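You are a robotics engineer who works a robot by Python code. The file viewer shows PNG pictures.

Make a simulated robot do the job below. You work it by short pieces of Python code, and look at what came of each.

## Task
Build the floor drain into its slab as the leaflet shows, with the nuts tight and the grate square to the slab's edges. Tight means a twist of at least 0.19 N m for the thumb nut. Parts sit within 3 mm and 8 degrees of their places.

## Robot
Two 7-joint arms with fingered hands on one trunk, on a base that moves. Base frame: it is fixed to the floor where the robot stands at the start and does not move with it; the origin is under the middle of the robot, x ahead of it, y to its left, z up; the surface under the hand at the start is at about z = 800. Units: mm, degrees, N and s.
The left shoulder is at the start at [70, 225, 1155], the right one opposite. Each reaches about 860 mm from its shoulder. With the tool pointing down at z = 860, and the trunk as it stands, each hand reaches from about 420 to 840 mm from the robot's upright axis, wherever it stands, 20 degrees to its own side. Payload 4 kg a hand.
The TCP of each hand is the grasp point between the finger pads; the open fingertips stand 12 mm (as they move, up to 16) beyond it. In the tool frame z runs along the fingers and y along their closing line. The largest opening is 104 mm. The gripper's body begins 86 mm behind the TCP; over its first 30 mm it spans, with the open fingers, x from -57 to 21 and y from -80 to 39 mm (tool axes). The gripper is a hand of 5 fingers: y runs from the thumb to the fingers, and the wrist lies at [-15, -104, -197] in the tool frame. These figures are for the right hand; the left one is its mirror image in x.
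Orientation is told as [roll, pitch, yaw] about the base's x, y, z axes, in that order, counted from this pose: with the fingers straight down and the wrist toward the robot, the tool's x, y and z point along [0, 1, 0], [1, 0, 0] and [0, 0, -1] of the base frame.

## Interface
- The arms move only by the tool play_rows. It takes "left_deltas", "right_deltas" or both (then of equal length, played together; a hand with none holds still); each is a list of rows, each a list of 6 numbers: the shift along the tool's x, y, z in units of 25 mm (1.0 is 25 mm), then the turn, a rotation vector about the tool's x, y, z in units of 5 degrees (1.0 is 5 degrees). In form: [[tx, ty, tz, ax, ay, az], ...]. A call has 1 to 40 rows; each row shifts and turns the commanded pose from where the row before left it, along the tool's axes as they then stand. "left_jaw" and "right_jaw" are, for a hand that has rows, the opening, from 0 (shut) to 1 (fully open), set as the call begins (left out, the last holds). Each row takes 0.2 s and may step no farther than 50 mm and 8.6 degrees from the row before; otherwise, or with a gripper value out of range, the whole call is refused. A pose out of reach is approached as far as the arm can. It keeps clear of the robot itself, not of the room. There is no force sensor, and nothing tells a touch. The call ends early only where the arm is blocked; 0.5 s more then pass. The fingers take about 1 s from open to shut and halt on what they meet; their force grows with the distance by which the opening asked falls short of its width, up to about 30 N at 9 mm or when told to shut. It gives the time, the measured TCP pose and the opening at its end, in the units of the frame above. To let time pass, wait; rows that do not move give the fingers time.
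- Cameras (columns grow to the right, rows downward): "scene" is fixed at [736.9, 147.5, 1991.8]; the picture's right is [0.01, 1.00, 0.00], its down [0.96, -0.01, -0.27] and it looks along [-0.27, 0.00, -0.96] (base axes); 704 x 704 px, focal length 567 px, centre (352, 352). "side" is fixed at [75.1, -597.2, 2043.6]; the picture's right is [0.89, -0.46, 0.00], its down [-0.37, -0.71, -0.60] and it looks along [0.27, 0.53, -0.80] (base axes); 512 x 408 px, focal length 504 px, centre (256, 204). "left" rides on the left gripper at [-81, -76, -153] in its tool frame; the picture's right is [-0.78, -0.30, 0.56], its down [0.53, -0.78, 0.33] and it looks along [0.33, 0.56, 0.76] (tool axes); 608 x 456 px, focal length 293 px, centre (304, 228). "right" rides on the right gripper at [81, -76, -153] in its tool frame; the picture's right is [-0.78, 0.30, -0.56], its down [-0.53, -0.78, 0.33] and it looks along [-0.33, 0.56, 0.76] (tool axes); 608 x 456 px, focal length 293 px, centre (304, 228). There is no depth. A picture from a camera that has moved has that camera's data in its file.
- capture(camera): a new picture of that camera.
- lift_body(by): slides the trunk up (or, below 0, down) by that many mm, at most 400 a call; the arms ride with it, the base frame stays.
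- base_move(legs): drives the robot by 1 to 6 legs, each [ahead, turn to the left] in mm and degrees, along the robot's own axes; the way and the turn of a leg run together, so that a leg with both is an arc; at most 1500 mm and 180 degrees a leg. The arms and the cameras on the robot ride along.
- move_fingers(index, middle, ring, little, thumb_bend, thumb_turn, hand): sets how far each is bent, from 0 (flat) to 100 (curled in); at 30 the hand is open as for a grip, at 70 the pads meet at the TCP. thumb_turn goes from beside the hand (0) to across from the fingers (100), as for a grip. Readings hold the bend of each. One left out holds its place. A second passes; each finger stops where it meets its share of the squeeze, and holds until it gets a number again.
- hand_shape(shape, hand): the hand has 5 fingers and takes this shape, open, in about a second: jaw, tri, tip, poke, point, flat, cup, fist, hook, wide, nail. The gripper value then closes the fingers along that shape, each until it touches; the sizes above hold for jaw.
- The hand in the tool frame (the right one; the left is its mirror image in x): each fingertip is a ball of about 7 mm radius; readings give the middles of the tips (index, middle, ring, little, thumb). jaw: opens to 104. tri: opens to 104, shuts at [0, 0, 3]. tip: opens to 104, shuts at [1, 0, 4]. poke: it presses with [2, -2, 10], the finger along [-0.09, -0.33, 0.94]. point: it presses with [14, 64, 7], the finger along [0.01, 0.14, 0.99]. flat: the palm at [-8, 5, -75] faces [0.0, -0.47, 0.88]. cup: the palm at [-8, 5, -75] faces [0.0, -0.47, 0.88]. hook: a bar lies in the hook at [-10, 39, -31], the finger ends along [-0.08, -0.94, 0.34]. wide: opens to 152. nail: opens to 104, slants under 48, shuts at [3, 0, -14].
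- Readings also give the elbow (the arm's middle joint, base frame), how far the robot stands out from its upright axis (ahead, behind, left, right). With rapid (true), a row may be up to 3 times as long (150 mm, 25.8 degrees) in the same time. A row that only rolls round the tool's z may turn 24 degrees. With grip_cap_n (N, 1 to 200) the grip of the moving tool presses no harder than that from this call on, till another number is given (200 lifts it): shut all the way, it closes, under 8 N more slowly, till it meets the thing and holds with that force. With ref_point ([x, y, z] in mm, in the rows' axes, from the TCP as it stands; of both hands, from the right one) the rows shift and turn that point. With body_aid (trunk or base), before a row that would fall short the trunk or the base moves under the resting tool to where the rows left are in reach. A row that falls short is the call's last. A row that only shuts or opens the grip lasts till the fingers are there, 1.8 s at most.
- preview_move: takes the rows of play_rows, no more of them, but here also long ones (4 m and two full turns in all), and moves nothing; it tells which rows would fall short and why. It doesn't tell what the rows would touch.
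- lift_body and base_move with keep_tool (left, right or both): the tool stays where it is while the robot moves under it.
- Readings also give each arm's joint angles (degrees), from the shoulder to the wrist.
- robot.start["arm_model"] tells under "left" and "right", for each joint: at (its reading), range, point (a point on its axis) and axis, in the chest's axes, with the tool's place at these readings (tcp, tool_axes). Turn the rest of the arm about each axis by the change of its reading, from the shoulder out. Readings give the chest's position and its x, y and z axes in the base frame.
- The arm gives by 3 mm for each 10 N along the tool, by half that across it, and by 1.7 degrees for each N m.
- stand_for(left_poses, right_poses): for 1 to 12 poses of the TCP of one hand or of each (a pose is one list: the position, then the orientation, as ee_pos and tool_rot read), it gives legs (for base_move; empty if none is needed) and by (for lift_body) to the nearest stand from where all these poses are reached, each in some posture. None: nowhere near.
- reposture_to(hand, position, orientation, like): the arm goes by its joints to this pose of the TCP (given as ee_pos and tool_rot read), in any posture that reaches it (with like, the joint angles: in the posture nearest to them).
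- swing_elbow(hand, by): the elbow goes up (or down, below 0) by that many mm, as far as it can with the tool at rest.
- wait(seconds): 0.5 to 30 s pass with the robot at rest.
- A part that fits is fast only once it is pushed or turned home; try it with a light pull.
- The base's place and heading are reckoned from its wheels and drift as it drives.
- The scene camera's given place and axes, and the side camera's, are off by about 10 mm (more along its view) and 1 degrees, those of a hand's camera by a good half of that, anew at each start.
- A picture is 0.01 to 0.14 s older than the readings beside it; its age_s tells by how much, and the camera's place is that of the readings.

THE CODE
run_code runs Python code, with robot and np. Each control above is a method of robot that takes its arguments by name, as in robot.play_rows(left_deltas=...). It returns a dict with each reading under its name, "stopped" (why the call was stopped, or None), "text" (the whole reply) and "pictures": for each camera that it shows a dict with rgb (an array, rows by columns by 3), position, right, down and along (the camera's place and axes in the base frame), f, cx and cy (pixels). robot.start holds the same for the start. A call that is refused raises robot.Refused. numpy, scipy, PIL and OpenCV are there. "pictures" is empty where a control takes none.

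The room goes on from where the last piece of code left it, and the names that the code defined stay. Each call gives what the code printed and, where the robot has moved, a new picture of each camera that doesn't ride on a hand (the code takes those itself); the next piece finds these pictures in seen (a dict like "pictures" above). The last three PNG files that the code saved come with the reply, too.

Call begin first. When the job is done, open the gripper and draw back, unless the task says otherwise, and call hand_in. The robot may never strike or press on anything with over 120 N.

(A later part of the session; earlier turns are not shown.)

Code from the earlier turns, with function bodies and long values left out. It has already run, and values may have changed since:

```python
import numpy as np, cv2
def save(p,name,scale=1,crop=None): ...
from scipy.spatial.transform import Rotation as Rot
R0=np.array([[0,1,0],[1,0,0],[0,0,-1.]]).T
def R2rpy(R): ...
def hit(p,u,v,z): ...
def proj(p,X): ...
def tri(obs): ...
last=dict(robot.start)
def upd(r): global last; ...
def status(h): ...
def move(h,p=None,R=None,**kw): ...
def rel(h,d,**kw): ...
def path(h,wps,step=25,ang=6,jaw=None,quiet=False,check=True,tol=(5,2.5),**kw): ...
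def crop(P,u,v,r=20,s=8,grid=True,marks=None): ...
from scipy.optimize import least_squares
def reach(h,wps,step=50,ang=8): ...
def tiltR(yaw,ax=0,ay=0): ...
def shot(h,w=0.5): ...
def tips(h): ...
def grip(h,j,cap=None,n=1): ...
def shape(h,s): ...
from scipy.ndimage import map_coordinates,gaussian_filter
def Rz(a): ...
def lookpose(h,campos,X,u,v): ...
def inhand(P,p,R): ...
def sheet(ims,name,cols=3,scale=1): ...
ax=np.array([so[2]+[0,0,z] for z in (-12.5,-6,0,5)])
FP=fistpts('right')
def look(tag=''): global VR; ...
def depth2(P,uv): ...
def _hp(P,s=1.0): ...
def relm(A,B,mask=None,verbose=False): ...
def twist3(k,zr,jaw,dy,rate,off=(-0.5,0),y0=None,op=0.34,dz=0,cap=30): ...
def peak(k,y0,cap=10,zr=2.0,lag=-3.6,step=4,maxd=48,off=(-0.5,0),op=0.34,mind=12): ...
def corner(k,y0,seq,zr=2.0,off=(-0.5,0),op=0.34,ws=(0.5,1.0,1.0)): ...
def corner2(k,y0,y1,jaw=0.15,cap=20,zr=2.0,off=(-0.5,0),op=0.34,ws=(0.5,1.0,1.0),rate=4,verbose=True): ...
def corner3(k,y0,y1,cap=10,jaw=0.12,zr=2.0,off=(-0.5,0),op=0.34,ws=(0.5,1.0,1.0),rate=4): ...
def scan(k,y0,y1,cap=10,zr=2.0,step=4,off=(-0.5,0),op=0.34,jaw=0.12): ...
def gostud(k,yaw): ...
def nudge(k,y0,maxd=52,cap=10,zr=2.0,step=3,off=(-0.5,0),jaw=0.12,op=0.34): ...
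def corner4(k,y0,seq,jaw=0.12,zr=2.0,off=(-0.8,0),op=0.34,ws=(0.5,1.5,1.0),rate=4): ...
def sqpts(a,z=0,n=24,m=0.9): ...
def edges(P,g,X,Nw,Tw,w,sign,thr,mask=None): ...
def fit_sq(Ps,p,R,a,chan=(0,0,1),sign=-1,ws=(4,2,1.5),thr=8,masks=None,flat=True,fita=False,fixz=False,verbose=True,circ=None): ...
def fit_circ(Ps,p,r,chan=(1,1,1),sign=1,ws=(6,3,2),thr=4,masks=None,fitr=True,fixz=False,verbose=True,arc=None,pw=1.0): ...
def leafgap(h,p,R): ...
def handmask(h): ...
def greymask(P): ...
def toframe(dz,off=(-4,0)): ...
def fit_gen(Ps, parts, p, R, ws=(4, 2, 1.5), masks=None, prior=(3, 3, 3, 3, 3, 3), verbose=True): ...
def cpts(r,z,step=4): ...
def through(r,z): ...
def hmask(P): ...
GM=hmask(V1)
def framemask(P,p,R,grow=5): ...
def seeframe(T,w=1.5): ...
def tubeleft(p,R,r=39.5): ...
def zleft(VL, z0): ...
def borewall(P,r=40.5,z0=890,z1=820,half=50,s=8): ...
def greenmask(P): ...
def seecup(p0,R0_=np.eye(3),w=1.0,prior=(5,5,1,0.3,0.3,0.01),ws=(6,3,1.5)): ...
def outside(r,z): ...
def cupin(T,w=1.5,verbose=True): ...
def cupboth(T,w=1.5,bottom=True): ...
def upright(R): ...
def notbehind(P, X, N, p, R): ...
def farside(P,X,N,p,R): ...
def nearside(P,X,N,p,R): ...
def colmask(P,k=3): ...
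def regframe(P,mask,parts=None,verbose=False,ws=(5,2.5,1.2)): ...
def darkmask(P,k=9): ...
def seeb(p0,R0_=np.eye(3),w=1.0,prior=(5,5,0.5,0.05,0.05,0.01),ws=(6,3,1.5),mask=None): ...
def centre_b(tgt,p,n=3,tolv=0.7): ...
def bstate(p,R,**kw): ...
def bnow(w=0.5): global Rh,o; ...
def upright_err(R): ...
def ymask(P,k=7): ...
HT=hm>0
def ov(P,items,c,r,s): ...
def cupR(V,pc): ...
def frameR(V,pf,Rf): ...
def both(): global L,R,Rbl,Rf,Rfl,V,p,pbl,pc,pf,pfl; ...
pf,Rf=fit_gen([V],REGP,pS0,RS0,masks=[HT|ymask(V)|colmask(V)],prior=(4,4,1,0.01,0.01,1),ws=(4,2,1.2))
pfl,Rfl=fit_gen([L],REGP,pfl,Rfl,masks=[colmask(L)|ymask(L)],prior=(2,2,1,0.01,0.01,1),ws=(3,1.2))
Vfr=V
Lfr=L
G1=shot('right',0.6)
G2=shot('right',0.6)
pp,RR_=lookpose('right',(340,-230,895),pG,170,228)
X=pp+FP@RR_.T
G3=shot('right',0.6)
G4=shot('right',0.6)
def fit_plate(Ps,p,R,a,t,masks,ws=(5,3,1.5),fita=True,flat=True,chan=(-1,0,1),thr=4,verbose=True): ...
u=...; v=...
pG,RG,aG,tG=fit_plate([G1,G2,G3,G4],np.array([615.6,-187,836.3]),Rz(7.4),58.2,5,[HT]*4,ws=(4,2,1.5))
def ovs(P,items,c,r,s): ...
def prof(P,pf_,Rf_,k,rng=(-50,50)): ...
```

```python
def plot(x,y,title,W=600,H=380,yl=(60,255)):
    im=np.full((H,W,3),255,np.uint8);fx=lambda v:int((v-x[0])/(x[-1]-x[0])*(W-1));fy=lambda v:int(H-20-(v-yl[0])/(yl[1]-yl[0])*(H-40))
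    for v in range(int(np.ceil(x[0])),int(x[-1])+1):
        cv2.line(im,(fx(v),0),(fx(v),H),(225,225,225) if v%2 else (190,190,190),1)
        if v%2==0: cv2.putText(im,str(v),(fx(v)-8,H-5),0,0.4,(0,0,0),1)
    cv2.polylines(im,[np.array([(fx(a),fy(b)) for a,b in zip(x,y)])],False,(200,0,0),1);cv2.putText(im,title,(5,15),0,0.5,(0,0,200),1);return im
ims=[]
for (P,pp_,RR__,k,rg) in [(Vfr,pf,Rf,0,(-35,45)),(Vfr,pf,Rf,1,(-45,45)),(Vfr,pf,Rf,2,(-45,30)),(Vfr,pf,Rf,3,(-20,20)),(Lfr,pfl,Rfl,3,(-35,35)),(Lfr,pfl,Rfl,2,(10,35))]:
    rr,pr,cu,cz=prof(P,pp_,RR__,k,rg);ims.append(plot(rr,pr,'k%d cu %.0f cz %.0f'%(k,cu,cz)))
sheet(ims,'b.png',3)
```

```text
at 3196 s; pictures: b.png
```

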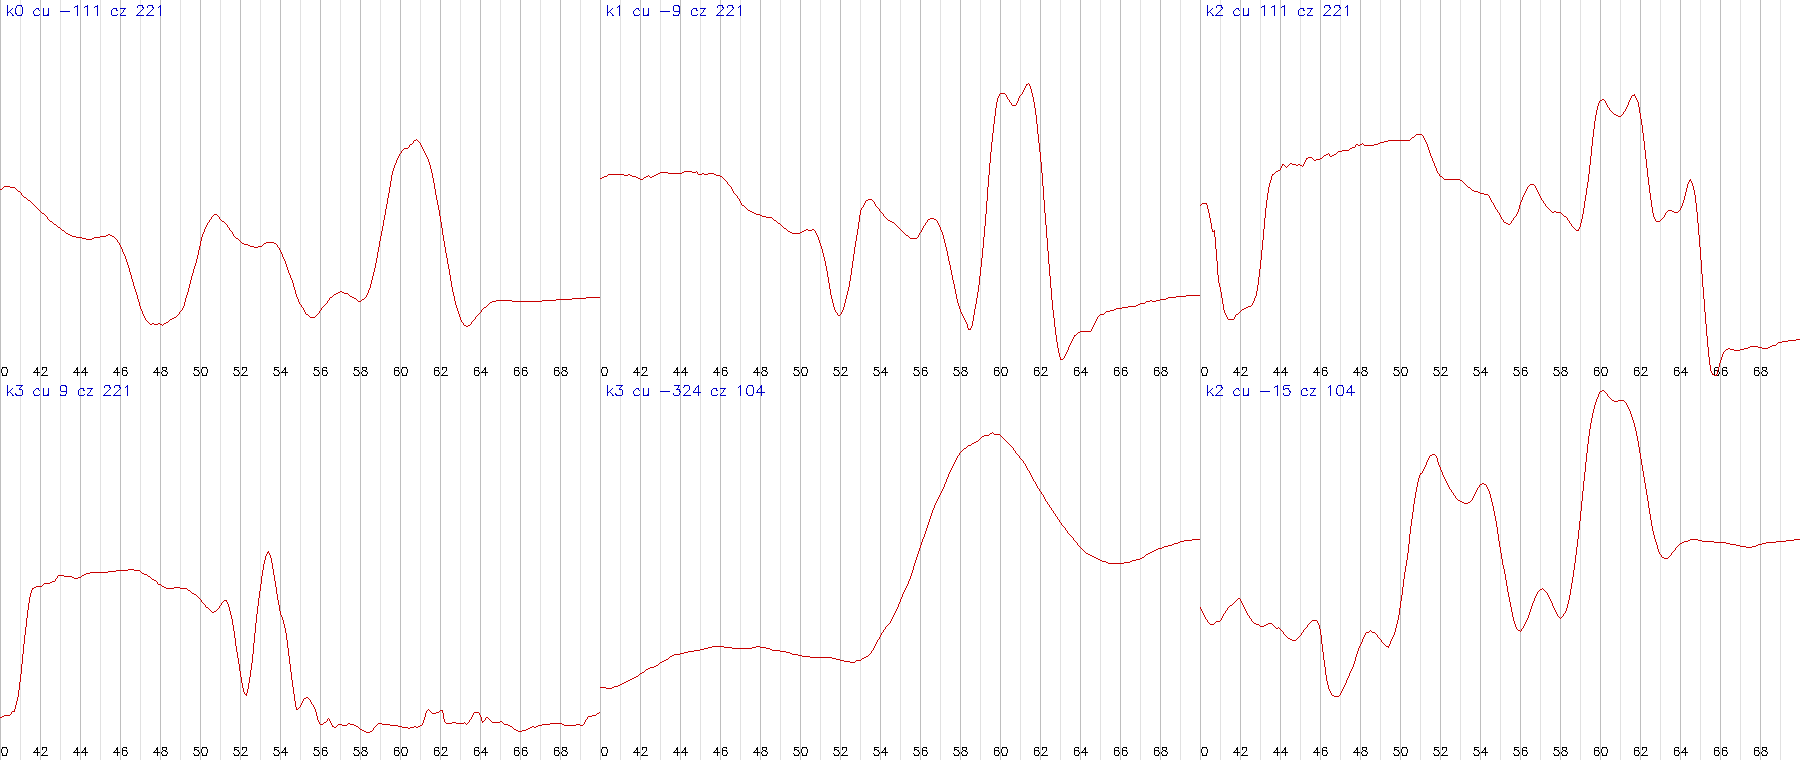

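```python
rel('right',[0,0,80],tol=(8,3))
move('right',np.array([590,-220,960]),tiltR(20),tol=(8,3))
shape('right','wide')
for yaw in (7.4,97.4):
    Rt=tiltR(yaw)
    print(yaw,'grate',reach('right',[(pG+[0,0,100],Rt),(pG,Rt)])[0],'drain',reach('right',[(pG+[0,0,100],Rt),(np.array([450,0,970]),Rt),(np.array([405.5,209.3,970]),Rt),(np.array([405.5,209.3,920]),Rt)]))
for j in (0.86,0.80,0.76,0.72,0.68):
    grip('right',j,cap=10,n=3);print(j);tips('right')
```

```text
right t=3197.1 pos [ 517.  -287.5  952.2] rot [4.6, -56.7, 3.7] err [-1.54 -0.07  1.14] [ 0.09 -0.08  0.11] w 0.0 stop None
right t=3199.7 pos [ 590.7 -220.6  959.9] rot [-0.1, -0.2, 20.2] err [ 0.7 -0.6 -0.1] [-0.03 -0.22  0.2 ] w 0.0 stop None
7.4 grate True drain (True, 'every row is in reach\nright fingertips at the last pose, as now bent (base frame): [[485.0, 226.0, 934.0], [488.0, 209.0, 933.0], [491.0, 192.0, 937.0], [486.0, 174.0, 956.0], [321.0, 200.0, 934.0]]')
97.4 grate True drain (True, 'every row is in reach\nright fingertips at the last pose, as now bent (base frame): [[388.0, 290.0, 935.0], [405.0, 293.0, 934.0], [422.0, 295.0, 938.0], [439.0, 290.0, 957.0], [414.0, 126.0, 935.0]]')
0.86
wide w 129.7 bend [22.0, 22.0, 21.0, 12.0, 0.0, 100.0]
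[[6.0, 71.9, -5.9], [-11.7, 72.4, -4.5], [-26.4, 72.7, -8.2], [-42.8, 70.1, -29.3], [0.5, -73.8, -6.1]]
0.8
wide w 122.6 bend [26.0, 25.0, 24.0, 19.0, 0.0, 100.0]
[[5.1, 67.0, -2.1], [-11.9, 67.9, -1.9], [-26.6, 68.2, -4.7], [-43.6, 66.3, -25.3], [-0.1, -67.9, -4.3]]
0.76
wide w 114.5 bend [27.0, 27.0, 26.0, 24.0, 18.0, 97.0]
[[6.2, 65.0, 0.1], [-11.8, 64.6, 0.7], [-26.8, 65.2, -3.1], [-42.7, 61.5, -23.0], [0.1, -65.2, -0.9]]
0.72
wide w 111.7 bend [29.0, 29.0, 28.0, 28.0, 38.0, 97.0]
[[6.4, 61.3, 0.6], [-10.9, 61.7, 1.6], [-26.9, 63.5, -0.9], [-42.5, 60.1, -21.4], [-0.7, -62.4, -0.3]]
0.68
wide w 98.8 bend [31.0, 30.0, 30.0, 30.0, 34.0, 97.0]
[[5.5, 58.8, 3.0], [-11.2, 58.6, 3.7], [-27.4, 60.4, -0.1], [-42.6, 56.4, -19.0], [-0.8, -59.2, 2.2]]
at 3208 s; pictures: scene, side
```

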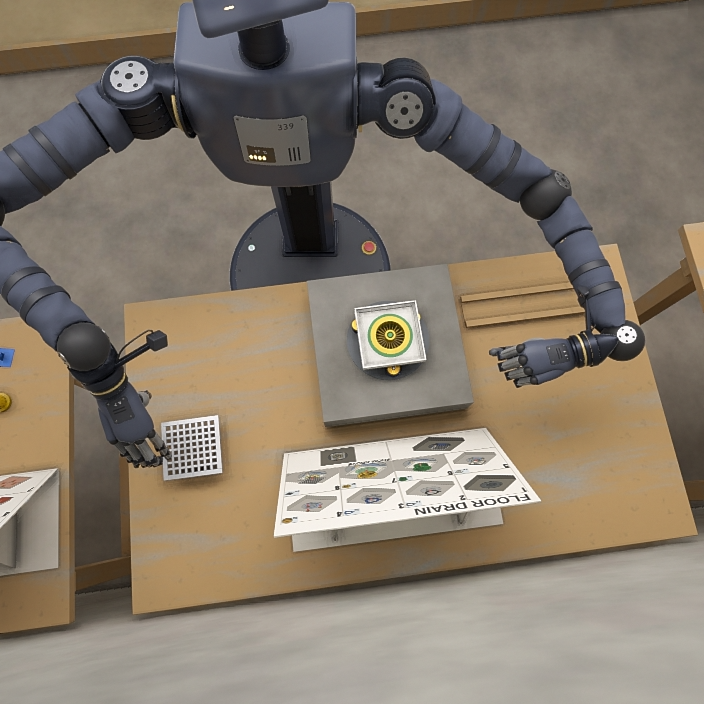

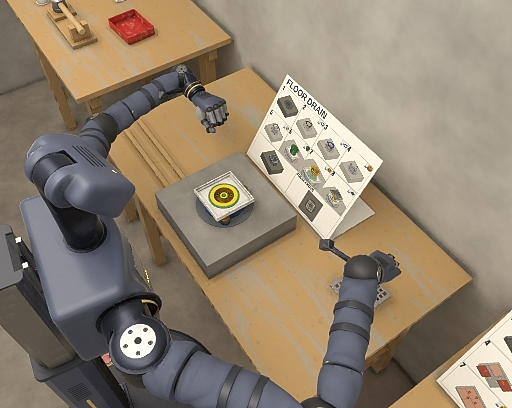

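```python
grip('right',0.88,cap=12,n=3)
RGh=tiltR(7.4)@Rot.from_euler('x',-0.5,degrees=True).as_matrix()
tg=np.array([-4,0,-2.2])
move('right',pG-RGh@(tg+[0,0,45]),RGh,tol=(8,3))
def seeg(p0,R0_,mask=None,flat=True,w=0.8,ws=(4,2,1.5)):
    V=shot('right',w);p,R,_,_=fit_plate([V],p0,R0_,57.8,6.0,[GM if mask is None else mask],fita=False,flat=flat,ws=ws);o,Rh=inhand(V,p,R)
    print('   in hand',o,Rot.from_matrix(Rh@R0).as_euler('xyz',degrees=True).round(2),'w',last['right_grip_width']);return V,p,R
V,p,R=seeg(pG,RG)
a=np.asarray(V['rgb']).copy();a[GM]=a[GM]//2
save(np.hstack([a,np.asarray(V['rgb'])]),'a.png')
```

```text
right t=3210.7 pos [ 615.1 -184.   879.5] rot [0.2, -0.3, 7.5] err [ 0.23 -0.43  0.18] [0.17 0.22 0.1 ] w 133.0 stop None
plate [ 615.92 -188.81  837.3 ] [-0.   -0.    7.52] a 57.80 t 6.00 n [62] med 0.03 [0. 0. 0.]
   in hand [-6.06  0.55 42.6 ] [ 0.38 -0.13 -0.04] w 133.0
at 3211 s; pictures: scene, side, a.png
```

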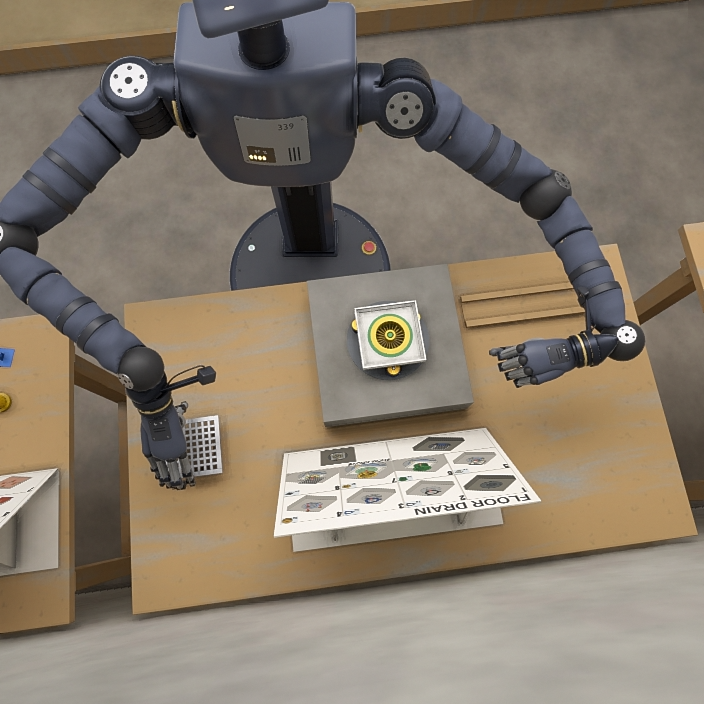

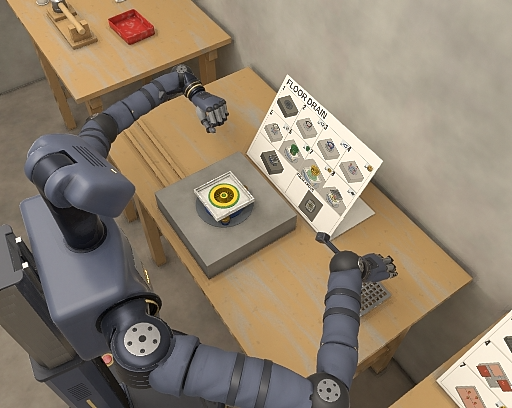

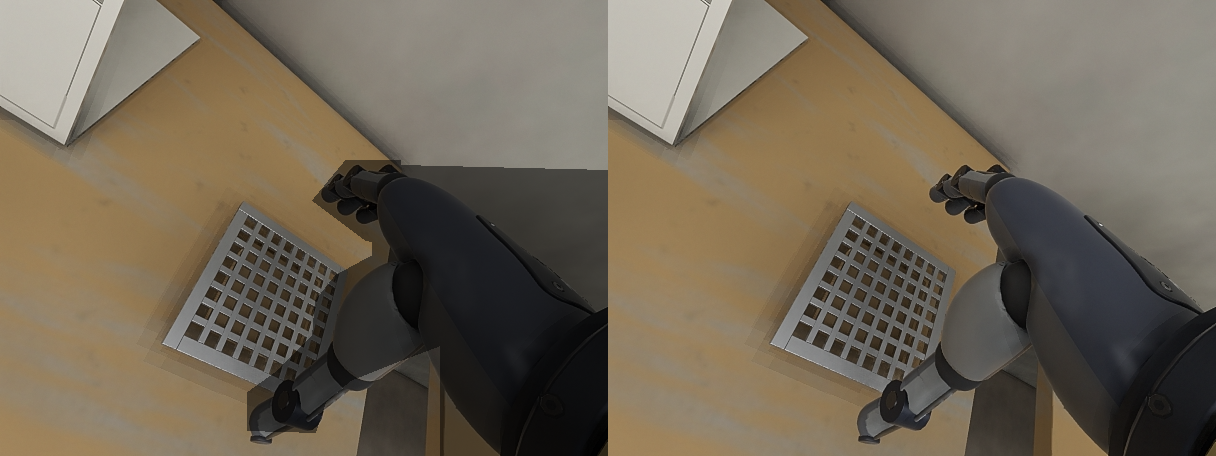

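```python
o,_=inhand(V,p,R)
rel('right',V['tR']@(o-tg-[0,0,12]),step=10,tol=(8,3),quiet=True)
V,p,R=seeg(pG,RG)
for i in range(5):
    o,_=inhand(V,p,R);e=o-tg
    if i and np.abs(e*[0.5,0.7,1]).max()<0.5: break
    rel('right',V['tR']@e,step=4,tol=(8,3),quiet=True)
    V,p,R=seeg(pG,RG)
status('right')
save(ovs(V,[(p,R,57.8,0)],p,150,4),'a.png')
```

```text
plate [ 615.44 -188.3   836.76] [-0.   -0.    7.45] a 57.80 t 6.00 n [62] med 0.03 [0. 0. 0.]
   in hand [-3.81 -0.59  9.92] [ 0.36 -0.16  0.07] w 133.0
plate [ 616.12 -188.75  837.24] [-0.   -0.    7.48] a 57.80 t 6.00 n [61] med 0.03 [0. 0. 0.]
   in hand [-4.53  0.71 -1.71] [ 0.35 -0.16  0.03] w 133.0
right t=3215.3 pos [ 615.8 -185.5  835.4] rot [0.2, -0.3, 7.5] err [ 0.45 -0.23  0.99] [0.17 0.22 0.1 ] w 133.0 stop None
at 3215 s; pictures: scene, side, a.png
```

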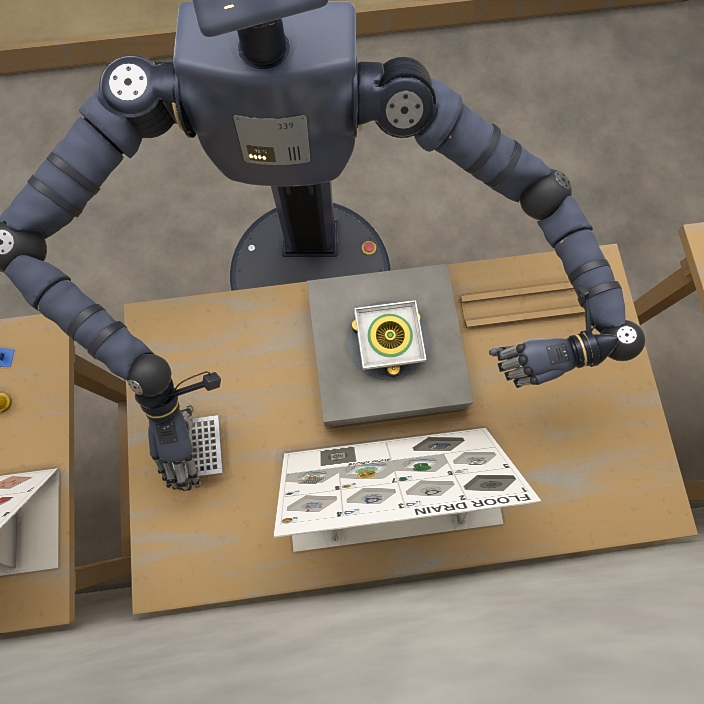

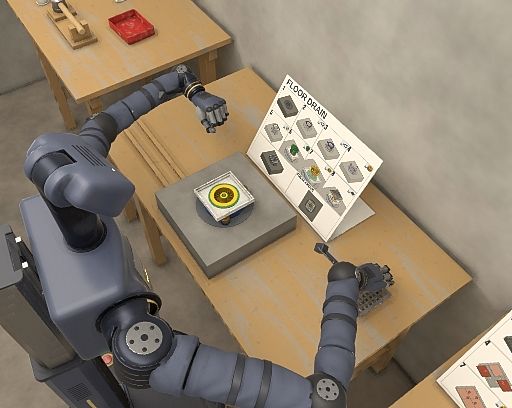

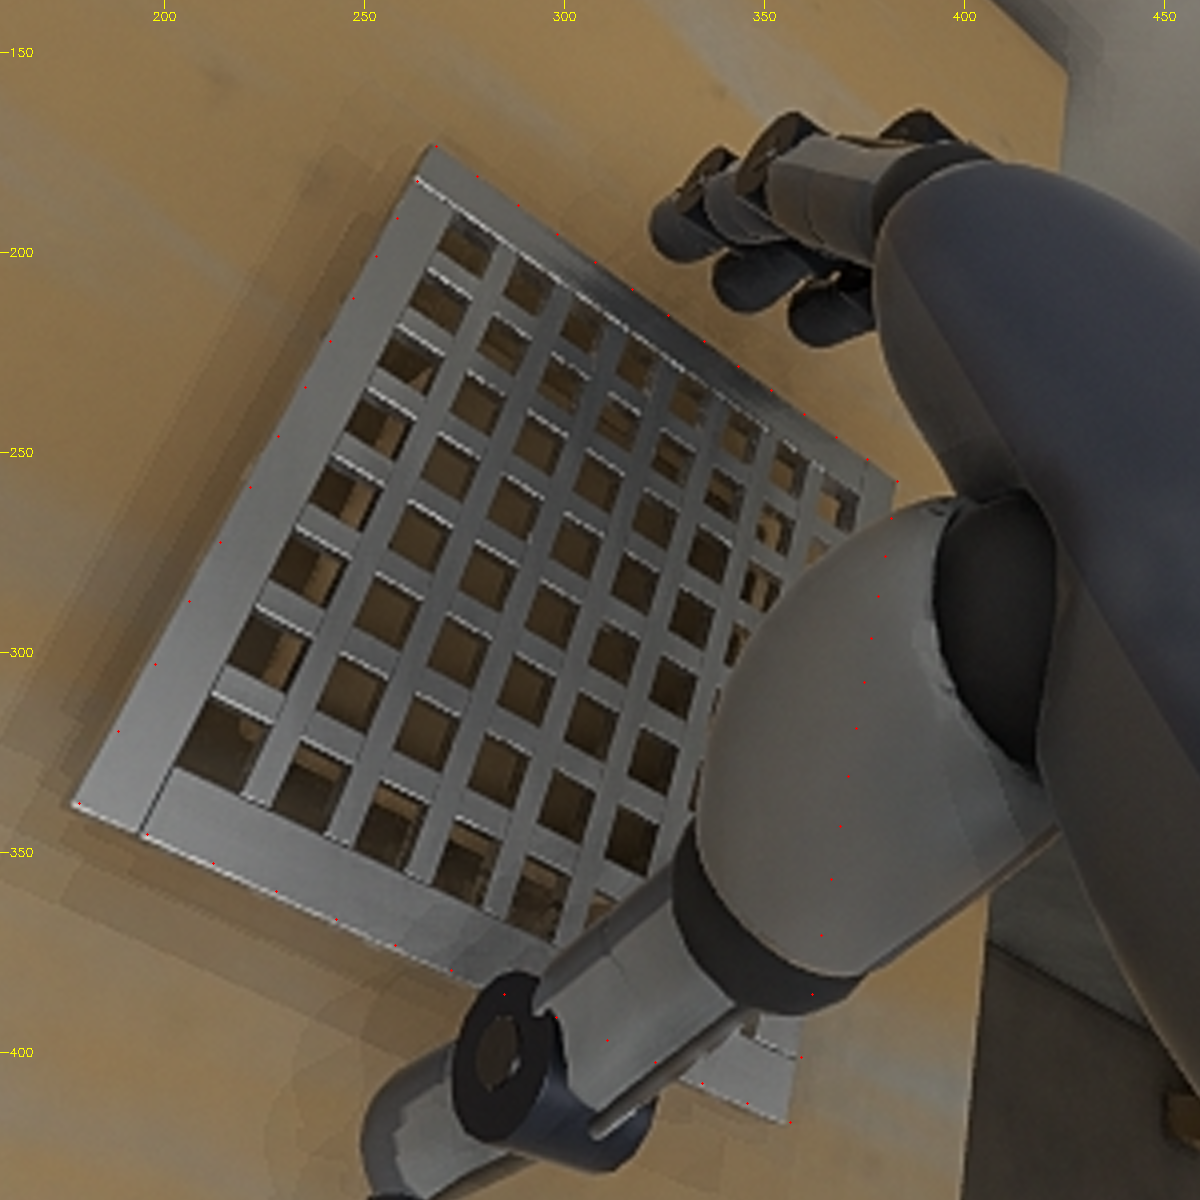

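```python
grip('right',0.79,cap=12,n=3)
grip('right',0.66,cap=12,n=4);tips('right')
V,p,R=seeg(pG,RG,flat=False);V1=V
rel('right',[0,0,6],step=2,tol=(8,3));tips('right')
V,p,R=seeg(p+[0,0,5],R,flat=False,ws=(6,3,1.5))
upd(robot.wait(seconds=10))
V,p,R=seeg(p,R,flat=False);tips('right')
sheet([crop(v,290,290,150,3) for v in (V1,V)],'a.png',2)
```

```text
wide w 109.2 bend [26.0, 28.0, 28.0, 33.0, 37.0, 97.0]
[[5.5, 64.2, 1.2], [-11.3, 64.1, 1.5], [-27.5, 63.6, -2.1], [-43.3, 53.2, -16.5], [1.4, -62.4, 0.0]]
plate [ 615.07 -187.47  836.62] [ 0.31 -0.42  7.41] a 57.80 t 6.00 n [54] med 0.08 [0. 0. 0.]
   in hand [-4.47  1.11  0.43] [-0.08  0.1   0.22] w 108.9
right t=3220.4 pos [ 614.9 -182.5  844.3] rot [0.2, -1.0, 7.7] err [-0.45  2.77  3.89] [ 0.26 -0.47  0.3 ] w 94.8 stop None
wide w 94.8 bend [34.0, 29.0, 30.0, 36.0, 37.0, 98.0]
[[6.0, 53.1, 4.4], [-10.5, 61.4, 2.6], [-27.1, 60.7, -0.9], [-42.9, 51.9, -16.6], [-0.2, -57.9, 2.3]]
plate [ 611.27 -187.75  846.29] [ 1.79 -4.34  8.69] a 57.80 t 6.00 n [40] med 0.03 [0. 0. 0.]
   in hand [-3.2  -3.43 -0.86] [-3.11  1.72 -1.24] w 90.8
plate [ 526.75 -178.56  921.05] [ 26.38 -31.78  14.11] a 57.80 t 6.00 n [39] med 0.07 [0. 0. 0.]
   in hand [ 17.17 -84.64 -77.69] [-33.49  22.58 -20.75] w 89.3
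wide w 89.3 bend [37.0, 33.0, 29.0, 41.0, 36.0, 98.0]
[[5.4, 49.1, 3.3], [-10.8, 55.8, 3.1], [-27.2, 62.5, -1.3], [-43.6, 46.1, -13.0], [-0.2, -54.5, 1.4]]
at 3232 s; pictures: scene, side, a.png
```

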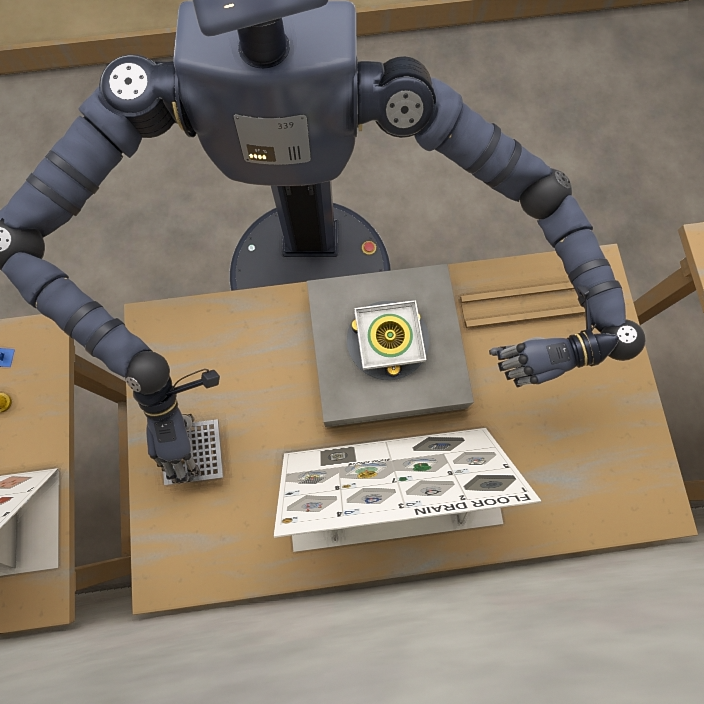

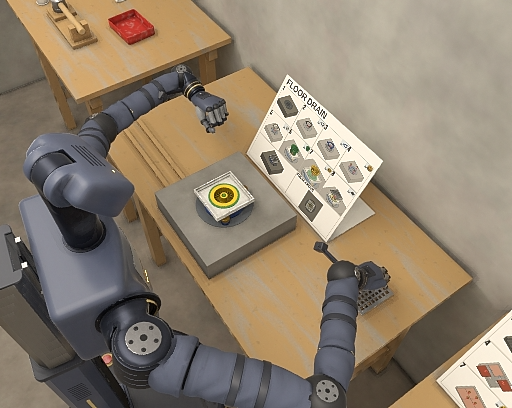

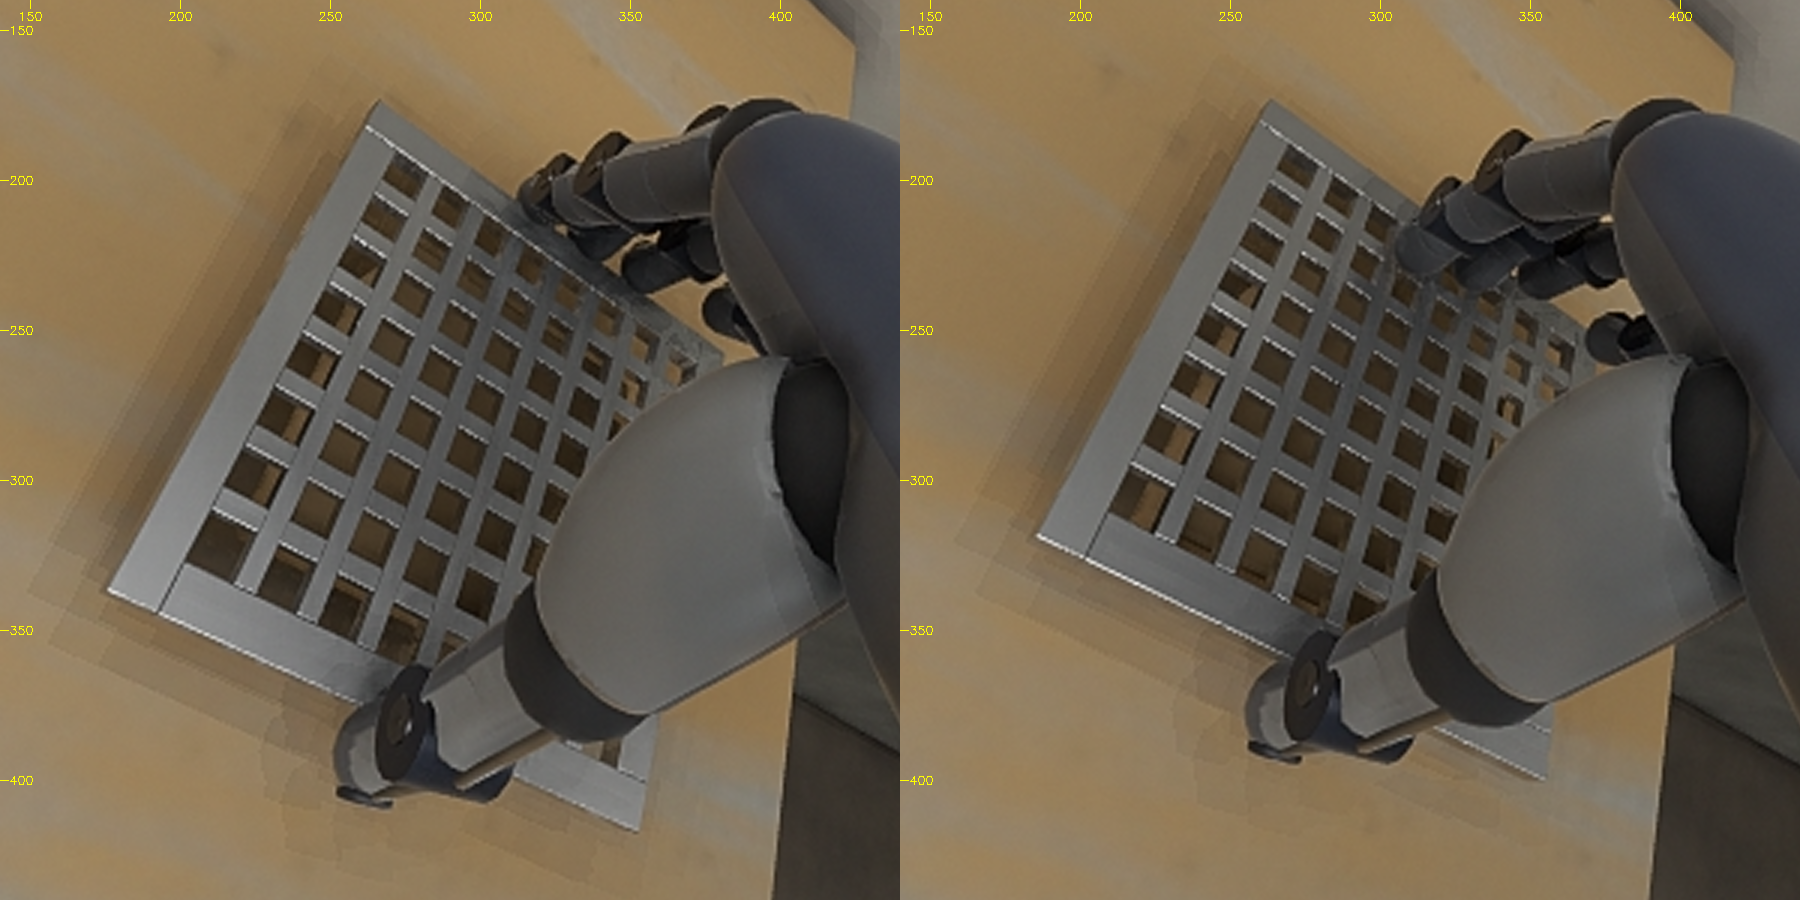

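```python
status('right')
upd(robot.move_fingers(thumb_bend=28,hand='right'));tips('right');status('right')
rel('right',[0,0,20],step=5,tol=(8,3))
shape('right','wide');grip('right',0.9,cap=12,n=2)
rel('right',[0,0,25],step=10,tol=(8,3))
V=shot('right',0.6);save(np.asarray(V['rgb']),'a.png')
V,p,R=seeg(pG+[10,1,0],RG,ws=(8,4,2,1.5))
save(ovs(V,[(p,R,57.8,0)],p,150,4),'a.png')
```

```text
right t=3232.0 pos [ 615.6 -183.6  844.9] rot [0.0, -1.1, 7.6] err [0.25 1.67 4.49] [ 0.08 -0.59  0.2 ] w 89.3 stop None
fingers w 97.1 bend [37.0, 33.0, 29.0, 43.0, 27.0, 98.0]
[[5.4, 49.1, 3.3], [-10.4, 55.7, 3.9], [-27.2, 62.5, -1.3], [-43.3, 44.2, -13.1], [-1.1, -61.7, 0.7]]
right t=3233.2 pos [ 616.1 -185.4  843.1] rot [0.1, -1.0, 7.6] err [ 0.75 -0.13  2.69] [ 0.16 -0.48  0.2 ] w 97.1 stop None
right t=3234.5 pos [ 615.5 -185.6  860.9] rot [0.1, -0.4, 7.4] err [ 0.15 -0.33  0.49] [0.09 0.11 0.  ] w 96.1 stop None
right t=3238.0 pos [ 614.9 -184.9  884.9] rot [0.1, -0.4, 7.4] err [-0.45  0.37 -0.51] [0.09 0.11 0.  ] w 137.2 stop None
plate [ 625.09 -186.81  836.36] [-0.   -0.    7.38] a 57.80 t 6.00 n [66] med 0.01 [0. 0. 0.]
   in hand [-3.76  9.95 48.15] [ 0.43 -0.1   0.06] w 137.2
at 3239 s; pictures: scene, side, a.png
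```

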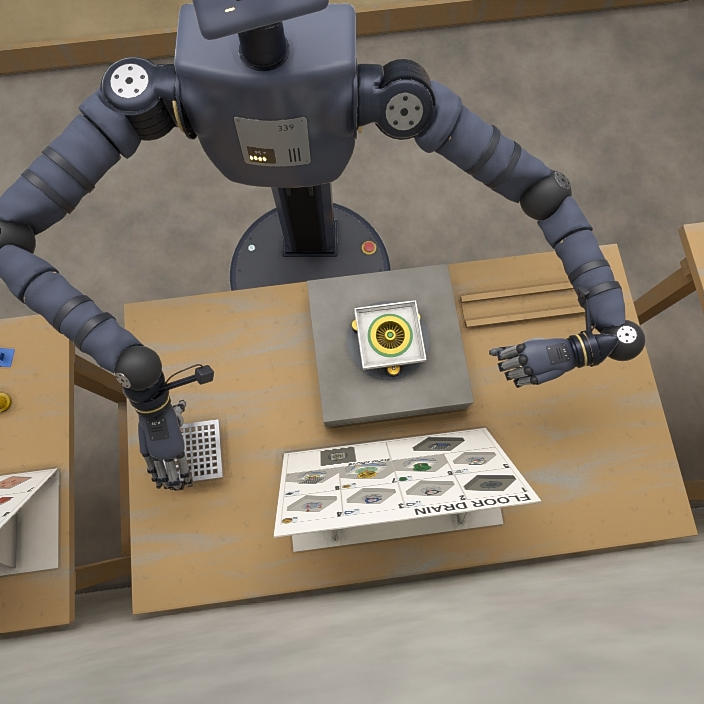

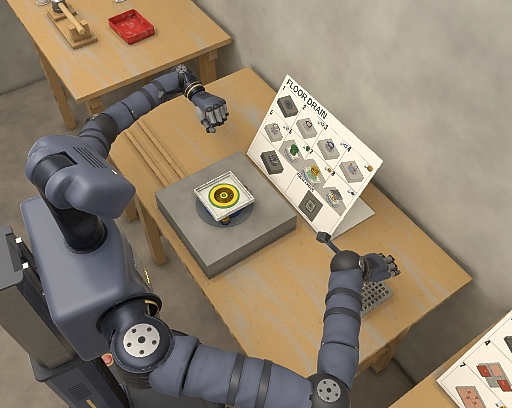

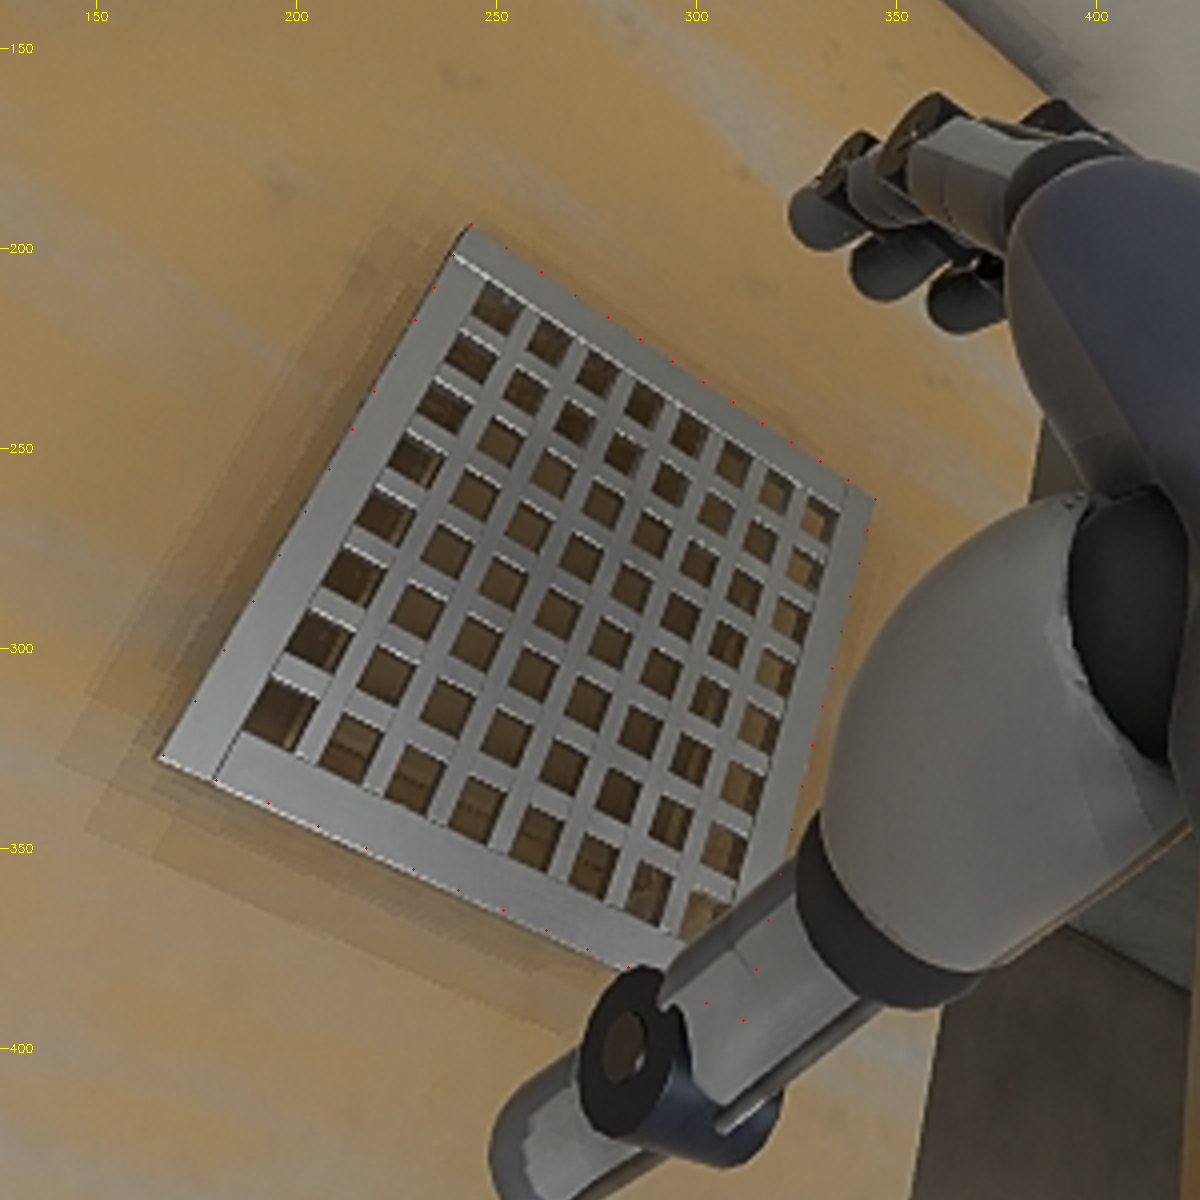

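```python
pG=np.array([625.1,-186.8,836.5]);RG=Rz(7.4)
RGh=tiltR(7.4)@Rot.from_euler('y',3,degrees=True).as_matrix()
print([(RGh@t)[2].round(1) for t in np.array([[5.5,64,1.2],[-11.3,64,1.5],[-27.5,63.6,-2.1],[0,-62.4,0]])])
tg=np.array([-4,0.5,-4.8])
move('right',pG-RGh@tg+[0,0,14],RGh,step=10,tol=(8,3))
V,p,R=seeg(pG,RG)
for i in range(5):
    o,_=inhand(V,p,R);e=o-tg
    if i and np.abs(e*[0.4,0.6,1]).max()<0.45: break
    rel('right',V['tR']@e,step=4,tol=(8,3),quiet=True)
    V,p,R=seeg(pG,RG)
def gd(V,p,R):
    o,Rh=inhand(V,p,R);T=np.array(last['right_fingertips'])[[0,1,2,4]];X=(T-o)@Rh
    print('   tips in plate: depth',(-X[:,2]).round(1),'out',np.abs(X[:,:2]).max(1).round(1))
grip('right',0.79,cap=10,n=3)
V,p,R=seeg(pG,RG);gd(V,p,R)
grip('right',0.68,cap=10,n=4);tips('right')
V,p,R=seeg(pG,RG,flat=False);V1=V;gd(V,p,R);status('right')
save(crop(V,290,290,150,4),'a.png')
```

```text
[np.float64(-0.9), np.float64(-2.1), np.float64(0.7), np.float64(0.0)]
right t=3240.8 pos [ 625.7 -181.3  847.4] rot [2.9, -0.1, 7.5] err [1.64 1.35 1.48] [-0.09 -0.11  0.1 ] w 137.2 stop None
plate [ 624.36 -186.16  837.2 ] [ 0.   -0.    7.36] a 57.80 t 6.00 n [63] med 0.01 [0. 0. 0.]
   in hand [-5.54 -0.34  9.26] [ 0.12 -2.88  0.11] w 137.2
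plate [ 624.17 -187.5   836.48] [ 0.   -0.    7.36] a 57.80 t 6.00 n [59] med 0.13 [0. 0. 0.]
   in hand [-4.23  0.74 -4.96] [ 0.14 -2.86  0.12] w 137.2
plate [ 624.19 -187.49  836.28] [ 0.   -0.    7.34] a 57.80 t 6.00 n [56] med 0.24 [0. 0. 0.]
   in hand [-4.24  0.76 -4.76] [ 0.14 -2.86  0.14] w 119.0
   tips in plate: depth [2.1 3.9 0.1 2.2] out [66.7 66.7 67.5 68.6]
wide w 111.2 bend [26.0, 28.0, 27.0, 32.0, 38.0, 97.0]
[[5.8, 65.3, 0.3], [-11.5, 63.7, 1.6], [-27.4, 64.0, -2.1], [-43.0, 55.1, -18.7], [0.0, -62.1, 0.0]]
plate [ 623.59 -186.51  836.85] [ 0.3  -0.23  7.15] a 57.80 t 6.00 n [54] med 0.04 [0. 0. 0.]
   in hand [-4.05  0.73 -3.72] [-0.09 -2.58  0.4 ] w 112.4
   tips in plate: depth [3.2 5.7 2.7 3.8] out [62.7 63.  63.4 64.2]
right t=3248.5 pos [ 622.8 -181.7  833.8] rot [2.9, -0.1, 7.5] err [-0.56  1.88  2.  ] [-0.09 -0.11  0.1 ] w 112.4 stop None
at 3249 s; pictures: scene, side, a.png
```

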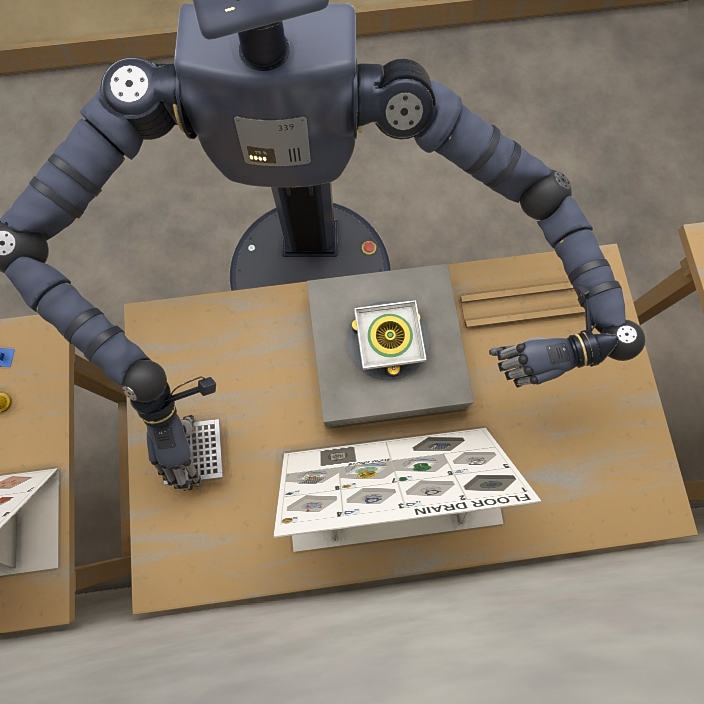

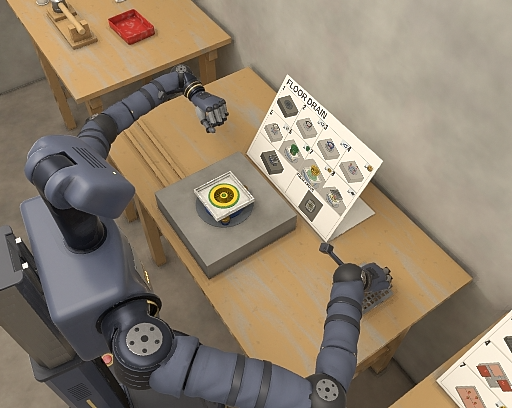

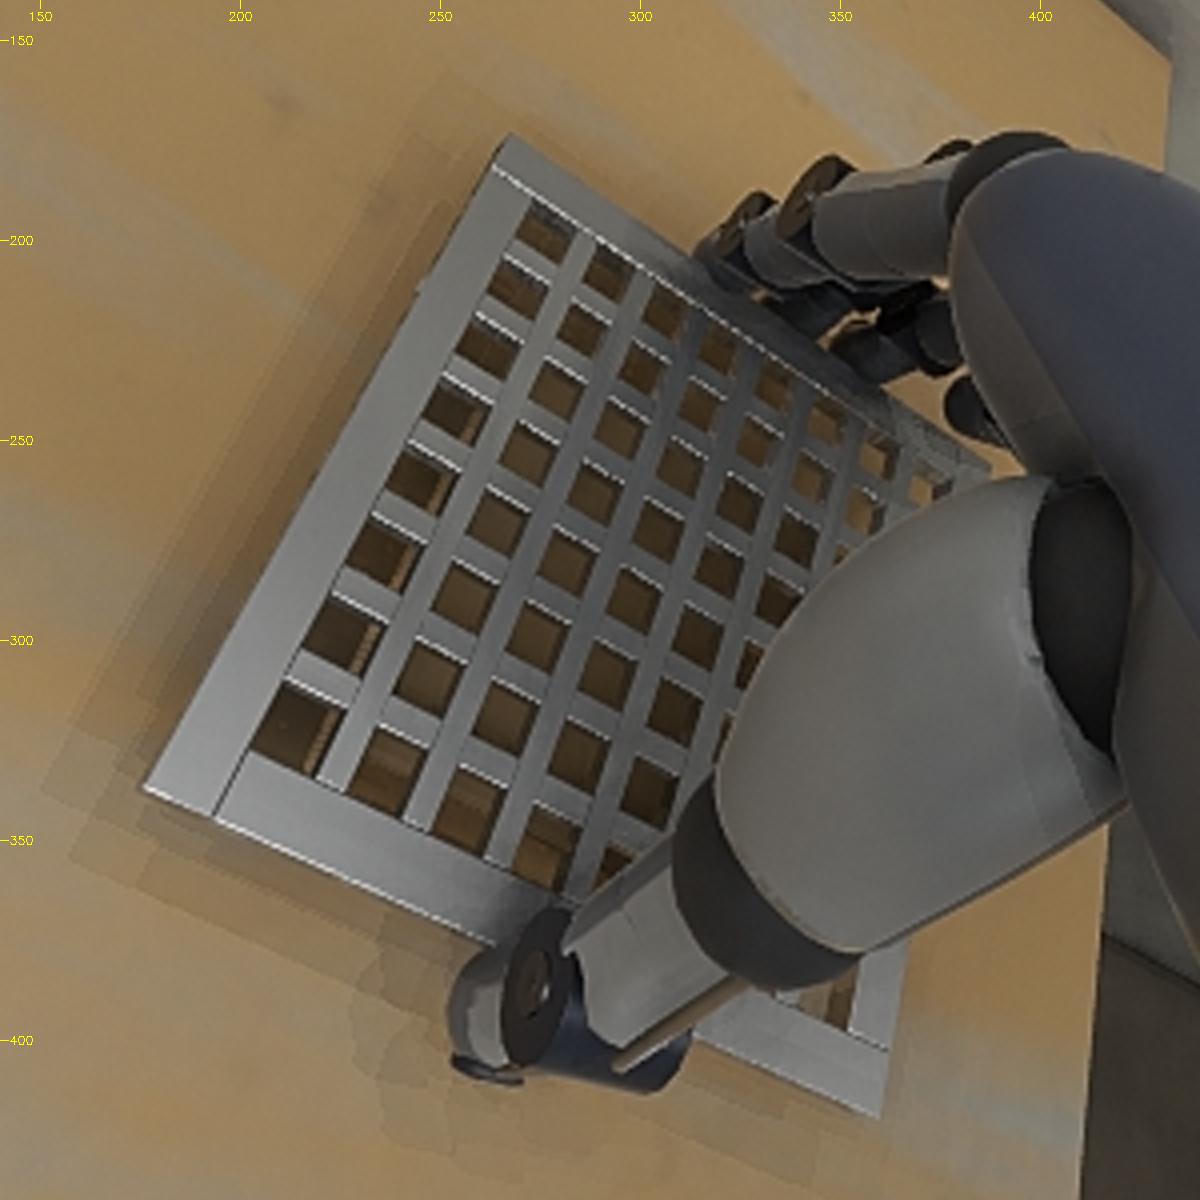

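```python
rel('right',[0,0,5],step=1.5,tol=(8,3))
V,p,R=seeg(p+[0,0,3],R,flat=False,ws=(5,2.5,1.5));gd(V,p,R);V2=V
for i in range(3):
    if last['right_grip_width']<105: break
    upd(robot.wait(seconds=6))
    V,p,R=seeg(p,R,flat=False);gd(V,p,R)
tips('right')
sheet([crop(v,290,290,150,3) for v in (V2,V)],'a.png',2)
```

```text
right t=3249.7 pos [ 622.5 -182.8  835. ] rot [2.9, 0.0, 7.5] err [-0.86  0.78 -1.8 ] [-0.1  -0.01  0.1 ] w 112.3 stop None
plate [ 624.01 -187.3   837.75] [-0.28 -0.37  7.49] a 57.80 t 6.00 n [55] med 0.02 [0. 0. 0.]
   in hand [-4.2   0.32 -2.75] [-0.22 -3.12 -0.  ] w 111.2
   tips in plate: depth [2.3 4.9 2.2 2. ] out [63.2 62.5 63.7 63.4]
plate [ 623.34 -186.96  837.28] [-1.05 -0.05  7.03] a 57.80 t 6.00 n [54] med 0.09 [0. 0. 0.]
   in hand [-3.81 -0.24 -2.17] [ 0.09 -3.91  0.45] w 109.6
   tips in plate: depth [2.4 4.  2.9 2.6] out [63.3 63.1 63.1 63.4]
plate [ 623.36 -186.81  837.15] [ 0.22 -0.47  6.7 ] a 57.80 t 6.00 n [55] med 0.06 [0. 0. 0.]
   in hand [-3.66 -0.25 -2.28] [-0.36 -2.63  0.79] w 110.5
   tips in plate: depth [2.2 4.5 3.  2.4] out [63.1 63.1 63.2 63.4]
plate [ 623.42 -187.02  837.15] [-0.96 -0.11  7.1 ] a 57.80 t 6.00 n [54] med 0.07 [0. 0. 0.]
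   in hand [-3.94 -0.23 -2.  ] [ 0.04 -3.82  0.38] w 109.5
   tips in plate: depth [2.3 3.9 2.7 2. ] out [62.9 63.1 63.1 64.2]
wide w 109.5 bend [27.0, 28.0, 28.0, 32.0, 38.0, 97.0]
[[6.0, 62.7, 1.1], [-11.3, 62.8, 1.5], [-26.8, 62.7, -0.7], [-43.0, 55.1, -18.7], [-0.4, -64.4, 0.2]]
at 3271 s; pictures: scene, side, a.png
```

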